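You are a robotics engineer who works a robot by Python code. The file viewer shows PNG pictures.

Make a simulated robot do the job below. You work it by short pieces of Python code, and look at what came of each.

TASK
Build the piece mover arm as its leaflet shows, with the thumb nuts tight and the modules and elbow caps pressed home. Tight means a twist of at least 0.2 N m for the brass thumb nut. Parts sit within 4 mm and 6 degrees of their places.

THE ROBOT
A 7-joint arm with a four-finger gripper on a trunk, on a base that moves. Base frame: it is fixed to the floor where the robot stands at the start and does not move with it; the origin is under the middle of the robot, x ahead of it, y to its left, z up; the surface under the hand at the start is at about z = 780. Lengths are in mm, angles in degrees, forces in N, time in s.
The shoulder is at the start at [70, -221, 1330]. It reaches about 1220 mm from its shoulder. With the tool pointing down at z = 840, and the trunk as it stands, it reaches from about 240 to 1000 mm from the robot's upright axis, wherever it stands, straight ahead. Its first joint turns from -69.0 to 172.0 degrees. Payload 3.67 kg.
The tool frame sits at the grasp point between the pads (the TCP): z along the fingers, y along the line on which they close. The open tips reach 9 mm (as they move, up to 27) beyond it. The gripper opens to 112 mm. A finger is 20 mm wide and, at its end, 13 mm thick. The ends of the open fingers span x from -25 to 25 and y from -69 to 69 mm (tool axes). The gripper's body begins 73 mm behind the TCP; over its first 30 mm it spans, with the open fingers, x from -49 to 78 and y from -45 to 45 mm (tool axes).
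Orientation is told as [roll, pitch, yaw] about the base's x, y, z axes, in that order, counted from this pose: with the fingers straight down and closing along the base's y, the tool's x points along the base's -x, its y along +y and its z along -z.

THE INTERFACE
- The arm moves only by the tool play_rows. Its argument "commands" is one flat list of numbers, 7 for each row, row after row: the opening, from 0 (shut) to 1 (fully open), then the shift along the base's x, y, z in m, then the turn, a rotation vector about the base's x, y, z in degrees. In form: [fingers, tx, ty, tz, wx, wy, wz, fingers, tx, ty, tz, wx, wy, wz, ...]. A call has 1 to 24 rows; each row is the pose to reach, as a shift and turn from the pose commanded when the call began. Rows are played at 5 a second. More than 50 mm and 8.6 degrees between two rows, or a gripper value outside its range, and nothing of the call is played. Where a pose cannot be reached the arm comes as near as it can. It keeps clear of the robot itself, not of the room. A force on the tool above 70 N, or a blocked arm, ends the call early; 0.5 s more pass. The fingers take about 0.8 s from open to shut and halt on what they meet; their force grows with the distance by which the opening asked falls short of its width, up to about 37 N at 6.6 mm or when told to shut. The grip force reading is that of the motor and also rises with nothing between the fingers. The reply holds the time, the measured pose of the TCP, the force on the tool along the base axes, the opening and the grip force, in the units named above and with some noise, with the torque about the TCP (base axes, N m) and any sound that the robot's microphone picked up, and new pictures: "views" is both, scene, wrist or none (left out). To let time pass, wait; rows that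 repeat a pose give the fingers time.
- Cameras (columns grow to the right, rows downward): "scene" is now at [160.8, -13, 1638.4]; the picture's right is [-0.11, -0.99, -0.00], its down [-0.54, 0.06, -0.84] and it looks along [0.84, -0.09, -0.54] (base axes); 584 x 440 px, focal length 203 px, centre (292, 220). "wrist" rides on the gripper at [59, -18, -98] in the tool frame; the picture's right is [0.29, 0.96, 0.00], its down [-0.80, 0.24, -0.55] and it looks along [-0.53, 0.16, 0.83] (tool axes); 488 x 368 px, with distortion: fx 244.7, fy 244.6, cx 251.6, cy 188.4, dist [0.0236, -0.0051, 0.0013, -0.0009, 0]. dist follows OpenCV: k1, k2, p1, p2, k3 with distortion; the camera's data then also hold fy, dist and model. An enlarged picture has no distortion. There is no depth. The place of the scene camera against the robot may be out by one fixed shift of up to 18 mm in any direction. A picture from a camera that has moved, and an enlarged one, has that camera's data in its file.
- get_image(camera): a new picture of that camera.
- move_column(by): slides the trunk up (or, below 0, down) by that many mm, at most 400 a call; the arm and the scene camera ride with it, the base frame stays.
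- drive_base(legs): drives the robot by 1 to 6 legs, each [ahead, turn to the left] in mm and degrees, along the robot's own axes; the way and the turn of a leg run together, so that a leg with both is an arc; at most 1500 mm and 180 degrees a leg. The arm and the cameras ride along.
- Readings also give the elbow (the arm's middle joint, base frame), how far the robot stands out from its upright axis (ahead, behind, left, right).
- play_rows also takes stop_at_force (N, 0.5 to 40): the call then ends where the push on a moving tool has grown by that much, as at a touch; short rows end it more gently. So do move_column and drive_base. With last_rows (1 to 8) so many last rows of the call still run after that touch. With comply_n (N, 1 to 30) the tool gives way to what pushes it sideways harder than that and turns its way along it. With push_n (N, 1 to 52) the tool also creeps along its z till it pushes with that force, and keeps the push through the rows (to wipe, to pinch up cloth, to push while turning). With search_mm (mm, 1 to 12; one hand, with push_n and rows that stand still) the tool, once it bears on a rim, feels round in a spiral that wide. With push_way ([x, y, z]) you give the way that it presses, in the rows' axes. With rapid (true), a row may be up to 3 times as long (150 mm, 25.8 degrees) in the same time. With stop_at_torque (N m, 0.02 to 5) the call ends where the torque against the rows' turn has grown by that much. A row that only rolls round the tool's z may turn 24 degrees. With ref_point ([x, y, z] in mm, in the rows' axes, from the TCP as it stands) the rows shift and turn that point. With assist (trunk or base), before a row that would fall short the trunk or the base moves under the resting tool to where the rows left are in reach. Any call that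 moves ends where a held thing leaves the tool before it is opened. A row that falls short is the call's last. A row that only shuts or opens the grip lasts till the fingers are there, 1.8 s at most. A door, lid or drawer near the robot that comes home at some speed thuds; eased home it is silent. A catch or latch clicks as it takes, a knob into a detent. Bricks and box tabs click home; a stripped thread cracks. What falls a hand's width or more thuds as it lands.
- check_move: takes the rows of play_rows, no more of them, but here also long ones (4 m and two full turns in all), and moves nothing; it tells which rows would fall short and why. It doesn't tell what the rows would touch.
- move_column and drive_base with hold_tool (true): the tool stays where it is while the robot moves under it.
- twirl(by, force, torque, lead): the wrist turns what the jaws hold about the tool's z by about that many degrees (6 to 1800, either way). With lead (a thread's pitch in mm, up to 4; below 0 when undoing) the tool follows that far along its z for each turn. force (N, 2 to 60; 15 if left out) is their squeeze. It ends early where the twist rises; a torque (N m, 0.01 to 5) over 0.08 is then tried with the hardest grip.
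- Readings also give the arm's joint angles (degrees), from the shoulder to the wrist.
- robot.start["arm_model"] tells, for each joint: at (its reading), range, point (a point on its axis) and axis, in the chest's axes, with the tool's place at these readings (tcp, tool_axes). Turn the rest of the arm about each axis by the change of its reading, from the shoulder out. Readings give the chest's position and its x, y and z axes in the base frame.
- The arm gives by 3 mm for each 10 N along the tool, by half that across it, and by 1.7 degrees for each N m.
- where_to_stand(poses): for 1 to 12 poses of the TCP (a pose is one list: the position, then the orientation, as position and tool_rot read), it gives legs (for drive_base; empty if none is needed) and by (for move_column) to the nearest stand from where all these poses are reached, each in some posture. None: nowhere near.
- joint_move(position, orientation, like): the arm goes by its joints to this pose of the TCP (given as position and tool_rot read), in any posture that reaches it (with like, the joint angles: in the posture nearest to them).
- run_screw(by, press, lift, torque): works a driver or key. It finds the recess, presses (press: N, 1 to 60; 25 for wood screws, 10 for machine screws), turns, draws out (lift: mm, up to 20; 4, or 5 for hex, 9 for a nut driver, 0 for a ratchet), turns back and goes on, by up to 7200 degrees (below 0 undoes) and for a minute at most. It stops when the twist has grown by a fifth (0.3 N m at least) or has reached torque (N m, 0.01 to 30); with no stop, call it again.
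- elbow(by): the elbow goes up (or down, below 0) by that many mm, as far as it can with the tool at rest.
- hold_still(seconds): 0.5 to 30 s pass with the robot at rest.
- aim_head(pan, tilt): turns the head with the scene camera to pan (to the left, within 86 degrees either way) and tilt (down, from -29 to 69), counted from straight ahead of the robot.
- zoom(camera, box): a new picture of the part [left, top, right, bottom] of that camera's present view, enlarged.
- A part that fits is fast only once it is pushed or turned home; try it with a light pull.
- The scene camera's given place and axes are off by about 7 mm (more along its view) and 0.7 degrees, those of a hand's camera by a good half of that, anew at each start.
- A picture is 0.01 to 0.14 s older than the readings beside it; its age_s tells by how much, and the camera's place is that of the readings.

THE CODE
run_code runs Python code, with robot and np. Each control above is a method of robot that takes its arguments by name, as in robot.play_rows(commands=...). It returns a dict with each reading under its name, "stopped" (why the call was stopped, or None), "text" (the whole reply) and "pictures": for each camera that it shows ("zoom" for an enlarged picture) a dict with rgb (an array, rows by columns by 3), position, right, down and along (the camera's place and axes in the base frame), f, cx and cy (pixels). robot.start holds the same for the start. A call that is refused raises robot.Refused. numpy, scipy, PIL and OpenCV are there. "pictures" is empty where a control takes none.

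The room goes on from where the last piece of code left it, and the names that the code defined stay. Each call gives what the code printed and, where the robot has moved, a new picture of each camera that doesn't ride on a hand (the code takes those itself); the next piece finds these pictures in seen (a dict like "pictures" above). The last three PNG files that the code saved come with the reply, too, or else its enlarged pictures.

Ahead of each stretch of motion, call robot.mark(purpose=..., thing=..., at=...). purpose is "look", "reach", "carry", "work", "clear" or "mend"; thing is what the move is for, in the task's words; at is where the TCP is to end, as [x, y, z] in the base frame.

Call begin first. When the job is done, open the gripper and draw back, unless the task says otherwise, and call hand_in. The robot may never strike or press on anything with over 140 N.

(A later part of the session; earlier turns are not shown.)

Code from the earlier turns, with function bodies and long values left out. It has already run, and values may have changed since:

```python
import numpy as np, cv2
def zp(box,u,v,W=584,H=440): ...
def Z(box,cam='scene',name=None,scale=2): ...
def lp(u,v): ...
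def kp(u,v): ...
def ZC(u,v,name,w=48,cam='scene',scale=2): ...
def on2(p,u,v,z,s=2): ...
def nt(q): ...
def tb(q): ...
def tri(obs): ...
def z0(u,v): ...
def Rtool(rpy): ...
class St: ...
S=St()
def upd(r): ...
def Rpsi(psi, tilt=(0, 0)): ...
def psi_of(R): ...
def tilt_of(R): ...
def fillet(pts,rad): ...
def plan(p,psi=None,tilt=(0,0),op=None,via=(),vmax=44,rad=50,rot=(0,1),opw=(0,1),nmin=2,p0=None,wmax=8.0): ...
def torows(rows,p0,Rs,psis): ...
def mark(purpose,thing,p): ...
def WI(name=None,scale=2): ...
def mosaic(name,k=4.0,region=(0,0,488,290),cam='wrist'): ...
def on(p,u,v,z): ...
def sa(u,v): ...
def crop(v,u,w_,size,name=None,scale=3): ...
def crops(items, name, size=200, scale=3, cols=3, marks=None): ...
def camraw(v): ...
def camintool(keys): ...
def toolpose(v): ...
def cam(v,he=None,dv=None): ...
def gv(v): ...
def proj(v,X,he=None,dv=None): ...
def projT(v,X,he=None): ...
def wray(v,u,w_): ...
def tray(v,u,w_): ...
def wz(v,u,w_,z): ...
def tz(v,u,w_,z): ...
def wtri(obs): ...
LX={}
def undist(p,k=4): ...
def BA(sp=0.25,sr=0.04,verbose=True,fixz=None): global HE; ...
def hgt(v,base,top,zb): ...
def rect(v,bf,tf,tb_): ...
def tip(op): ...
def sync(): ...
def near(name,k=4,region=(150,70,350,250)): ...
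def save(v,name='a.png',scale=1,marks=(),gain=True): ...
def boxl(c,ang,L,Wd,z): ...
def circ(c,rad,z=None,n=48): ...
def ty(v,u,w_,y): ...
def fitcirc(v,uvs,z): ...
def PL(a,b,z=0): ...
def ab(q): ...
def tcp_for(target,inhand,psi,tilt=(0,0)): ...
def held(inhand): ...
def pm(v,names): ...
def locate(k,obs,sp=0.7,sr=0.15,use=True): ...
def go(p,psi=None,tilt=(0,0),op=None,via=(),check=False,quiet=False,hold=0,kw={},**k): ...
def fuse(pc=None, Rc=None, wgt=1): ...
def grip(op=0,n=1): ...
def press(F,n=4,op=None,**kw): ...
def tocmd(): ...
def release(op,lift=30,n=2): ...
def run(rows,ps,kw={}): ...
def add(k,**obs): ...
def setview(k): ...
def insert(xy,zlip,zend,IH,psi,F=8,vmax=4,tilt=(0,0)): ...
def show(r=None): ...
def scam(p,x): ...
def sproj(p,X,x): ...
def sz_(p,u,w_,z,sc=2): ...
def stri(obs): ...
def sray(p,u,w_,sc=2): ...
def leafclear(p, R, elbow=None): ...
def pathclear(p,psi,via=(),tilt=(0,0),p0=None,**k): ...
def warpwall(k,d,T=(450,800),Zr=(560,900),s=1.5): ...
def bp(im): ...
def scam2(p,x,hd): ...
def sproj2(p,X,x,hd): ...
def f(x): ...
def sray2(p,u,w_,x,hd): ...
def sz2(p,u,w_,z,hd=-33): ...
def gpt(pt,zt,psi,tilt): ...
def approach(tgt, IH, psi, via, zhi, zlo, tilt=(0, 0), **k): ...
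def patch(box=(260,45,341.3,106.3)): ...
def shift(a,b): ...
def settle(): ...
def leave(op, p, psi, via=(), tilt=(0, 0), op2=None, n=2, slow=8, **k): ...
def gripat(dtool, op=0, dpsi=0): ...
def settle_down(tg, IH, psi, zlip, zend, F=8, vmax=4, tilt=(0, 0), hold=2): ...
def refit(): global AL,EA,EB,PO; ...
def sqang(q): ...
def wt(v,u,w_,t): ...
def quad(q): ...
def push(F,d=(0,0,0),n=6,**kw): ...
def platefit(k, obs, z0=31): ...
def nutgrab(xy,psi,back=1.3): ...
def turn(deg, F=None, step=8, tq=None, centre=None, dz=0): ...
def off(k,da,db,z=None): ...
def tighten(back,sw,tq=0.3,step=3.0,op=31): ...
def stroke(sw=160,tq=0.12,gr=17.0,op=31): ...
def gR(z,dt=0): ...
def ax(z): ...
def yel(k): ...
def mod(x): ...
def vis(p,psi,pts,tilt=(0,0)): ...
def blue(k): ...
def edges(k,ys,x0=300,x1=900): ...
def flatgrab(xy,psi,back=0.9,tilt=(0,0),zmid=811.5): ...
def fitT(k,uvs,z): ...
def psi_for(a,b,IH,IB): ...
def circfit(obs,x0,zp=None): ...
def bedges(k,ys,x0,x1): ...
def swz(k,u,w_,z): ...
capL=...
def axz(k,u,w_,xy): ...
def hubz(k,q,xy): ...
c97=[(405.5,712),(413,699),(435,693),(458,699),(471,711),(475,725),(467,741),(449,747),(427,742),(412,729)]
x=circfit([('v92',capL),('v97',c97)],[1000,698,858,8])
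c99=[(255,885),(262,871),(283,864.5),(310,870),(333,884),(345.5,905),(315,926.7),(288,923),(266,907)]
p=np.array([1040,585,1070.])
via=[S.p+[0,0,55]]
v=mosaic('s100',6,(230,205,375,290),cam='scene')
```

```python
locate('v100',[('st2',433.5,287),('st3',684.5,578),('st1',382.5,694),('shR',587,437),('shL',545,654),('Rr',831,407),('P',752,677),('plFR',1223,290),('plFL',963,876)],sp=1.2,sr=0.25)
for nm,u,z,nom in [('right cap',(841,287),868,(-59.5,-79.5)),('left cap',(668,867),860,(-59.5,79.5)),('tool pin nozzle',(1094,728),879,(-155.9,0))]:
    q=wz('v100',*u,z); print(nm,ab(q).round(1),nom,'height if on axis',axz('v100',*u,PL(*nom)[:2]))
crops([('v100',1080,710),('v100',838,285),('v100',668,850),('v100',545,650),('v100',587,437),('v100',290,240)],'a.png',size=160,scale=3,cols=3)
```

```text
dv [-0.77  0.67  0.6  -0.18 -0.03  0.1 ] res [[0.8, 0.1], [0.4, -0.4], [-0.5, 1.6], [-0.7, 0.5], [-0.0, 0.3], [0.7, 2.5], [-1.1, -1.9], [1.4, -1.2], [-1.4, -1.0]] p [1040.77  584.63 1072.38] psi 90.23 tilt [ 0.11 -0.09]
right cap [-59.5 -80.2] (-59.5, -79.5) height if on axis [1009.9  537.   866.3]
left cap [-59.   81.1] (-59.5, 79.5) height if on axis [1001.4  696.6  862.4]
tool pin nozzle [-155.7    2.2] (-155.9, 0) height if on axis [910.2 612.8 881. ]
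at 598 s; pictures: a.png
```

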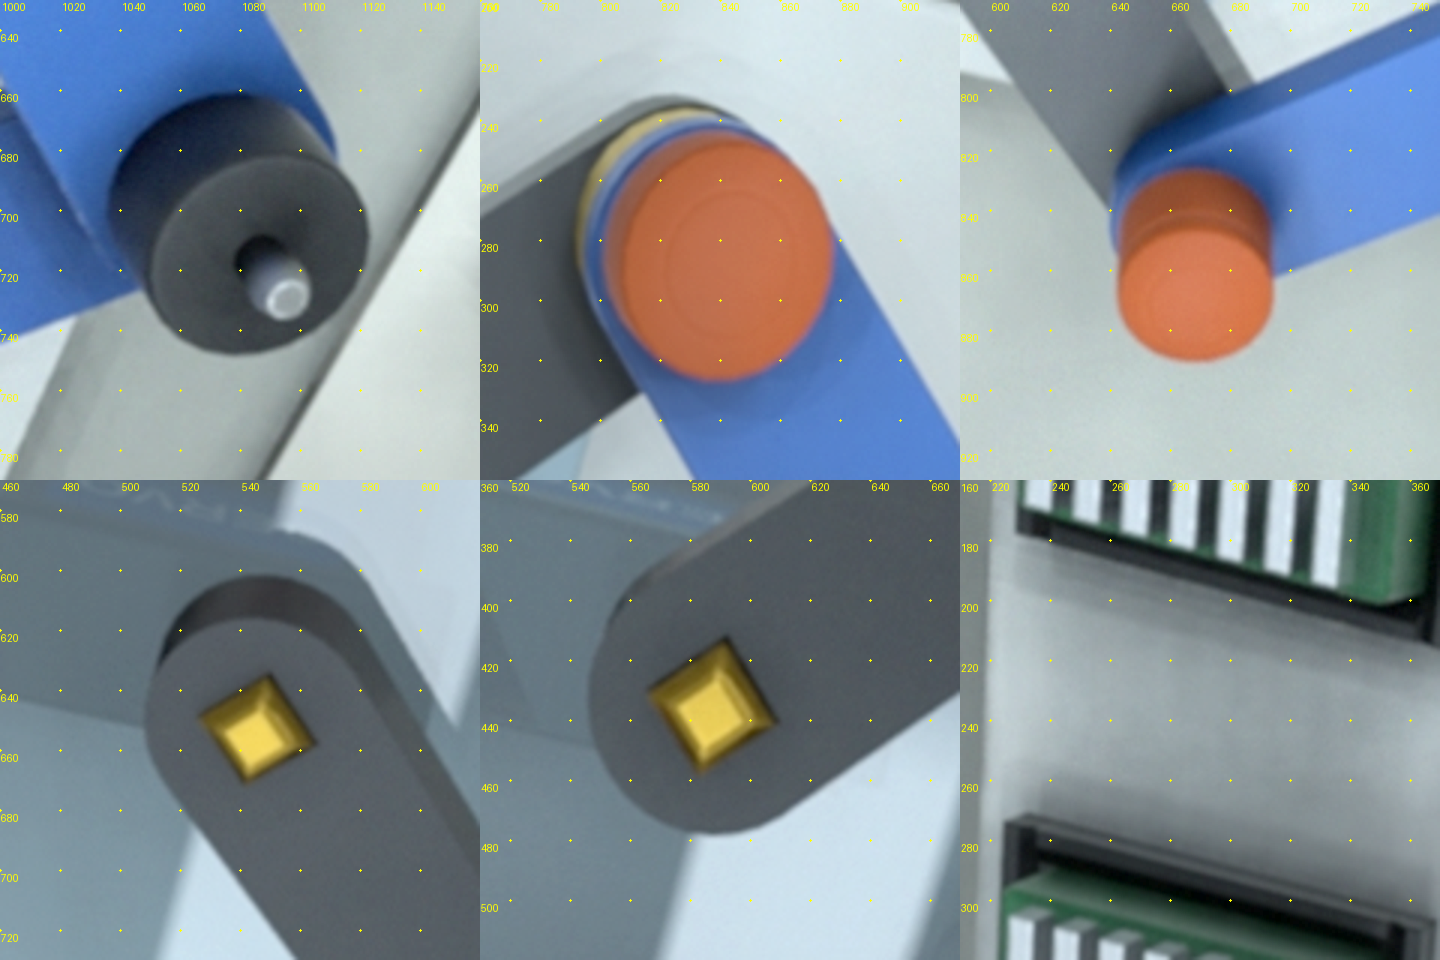

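Request:
hand_in()

```text
Handed in.
```

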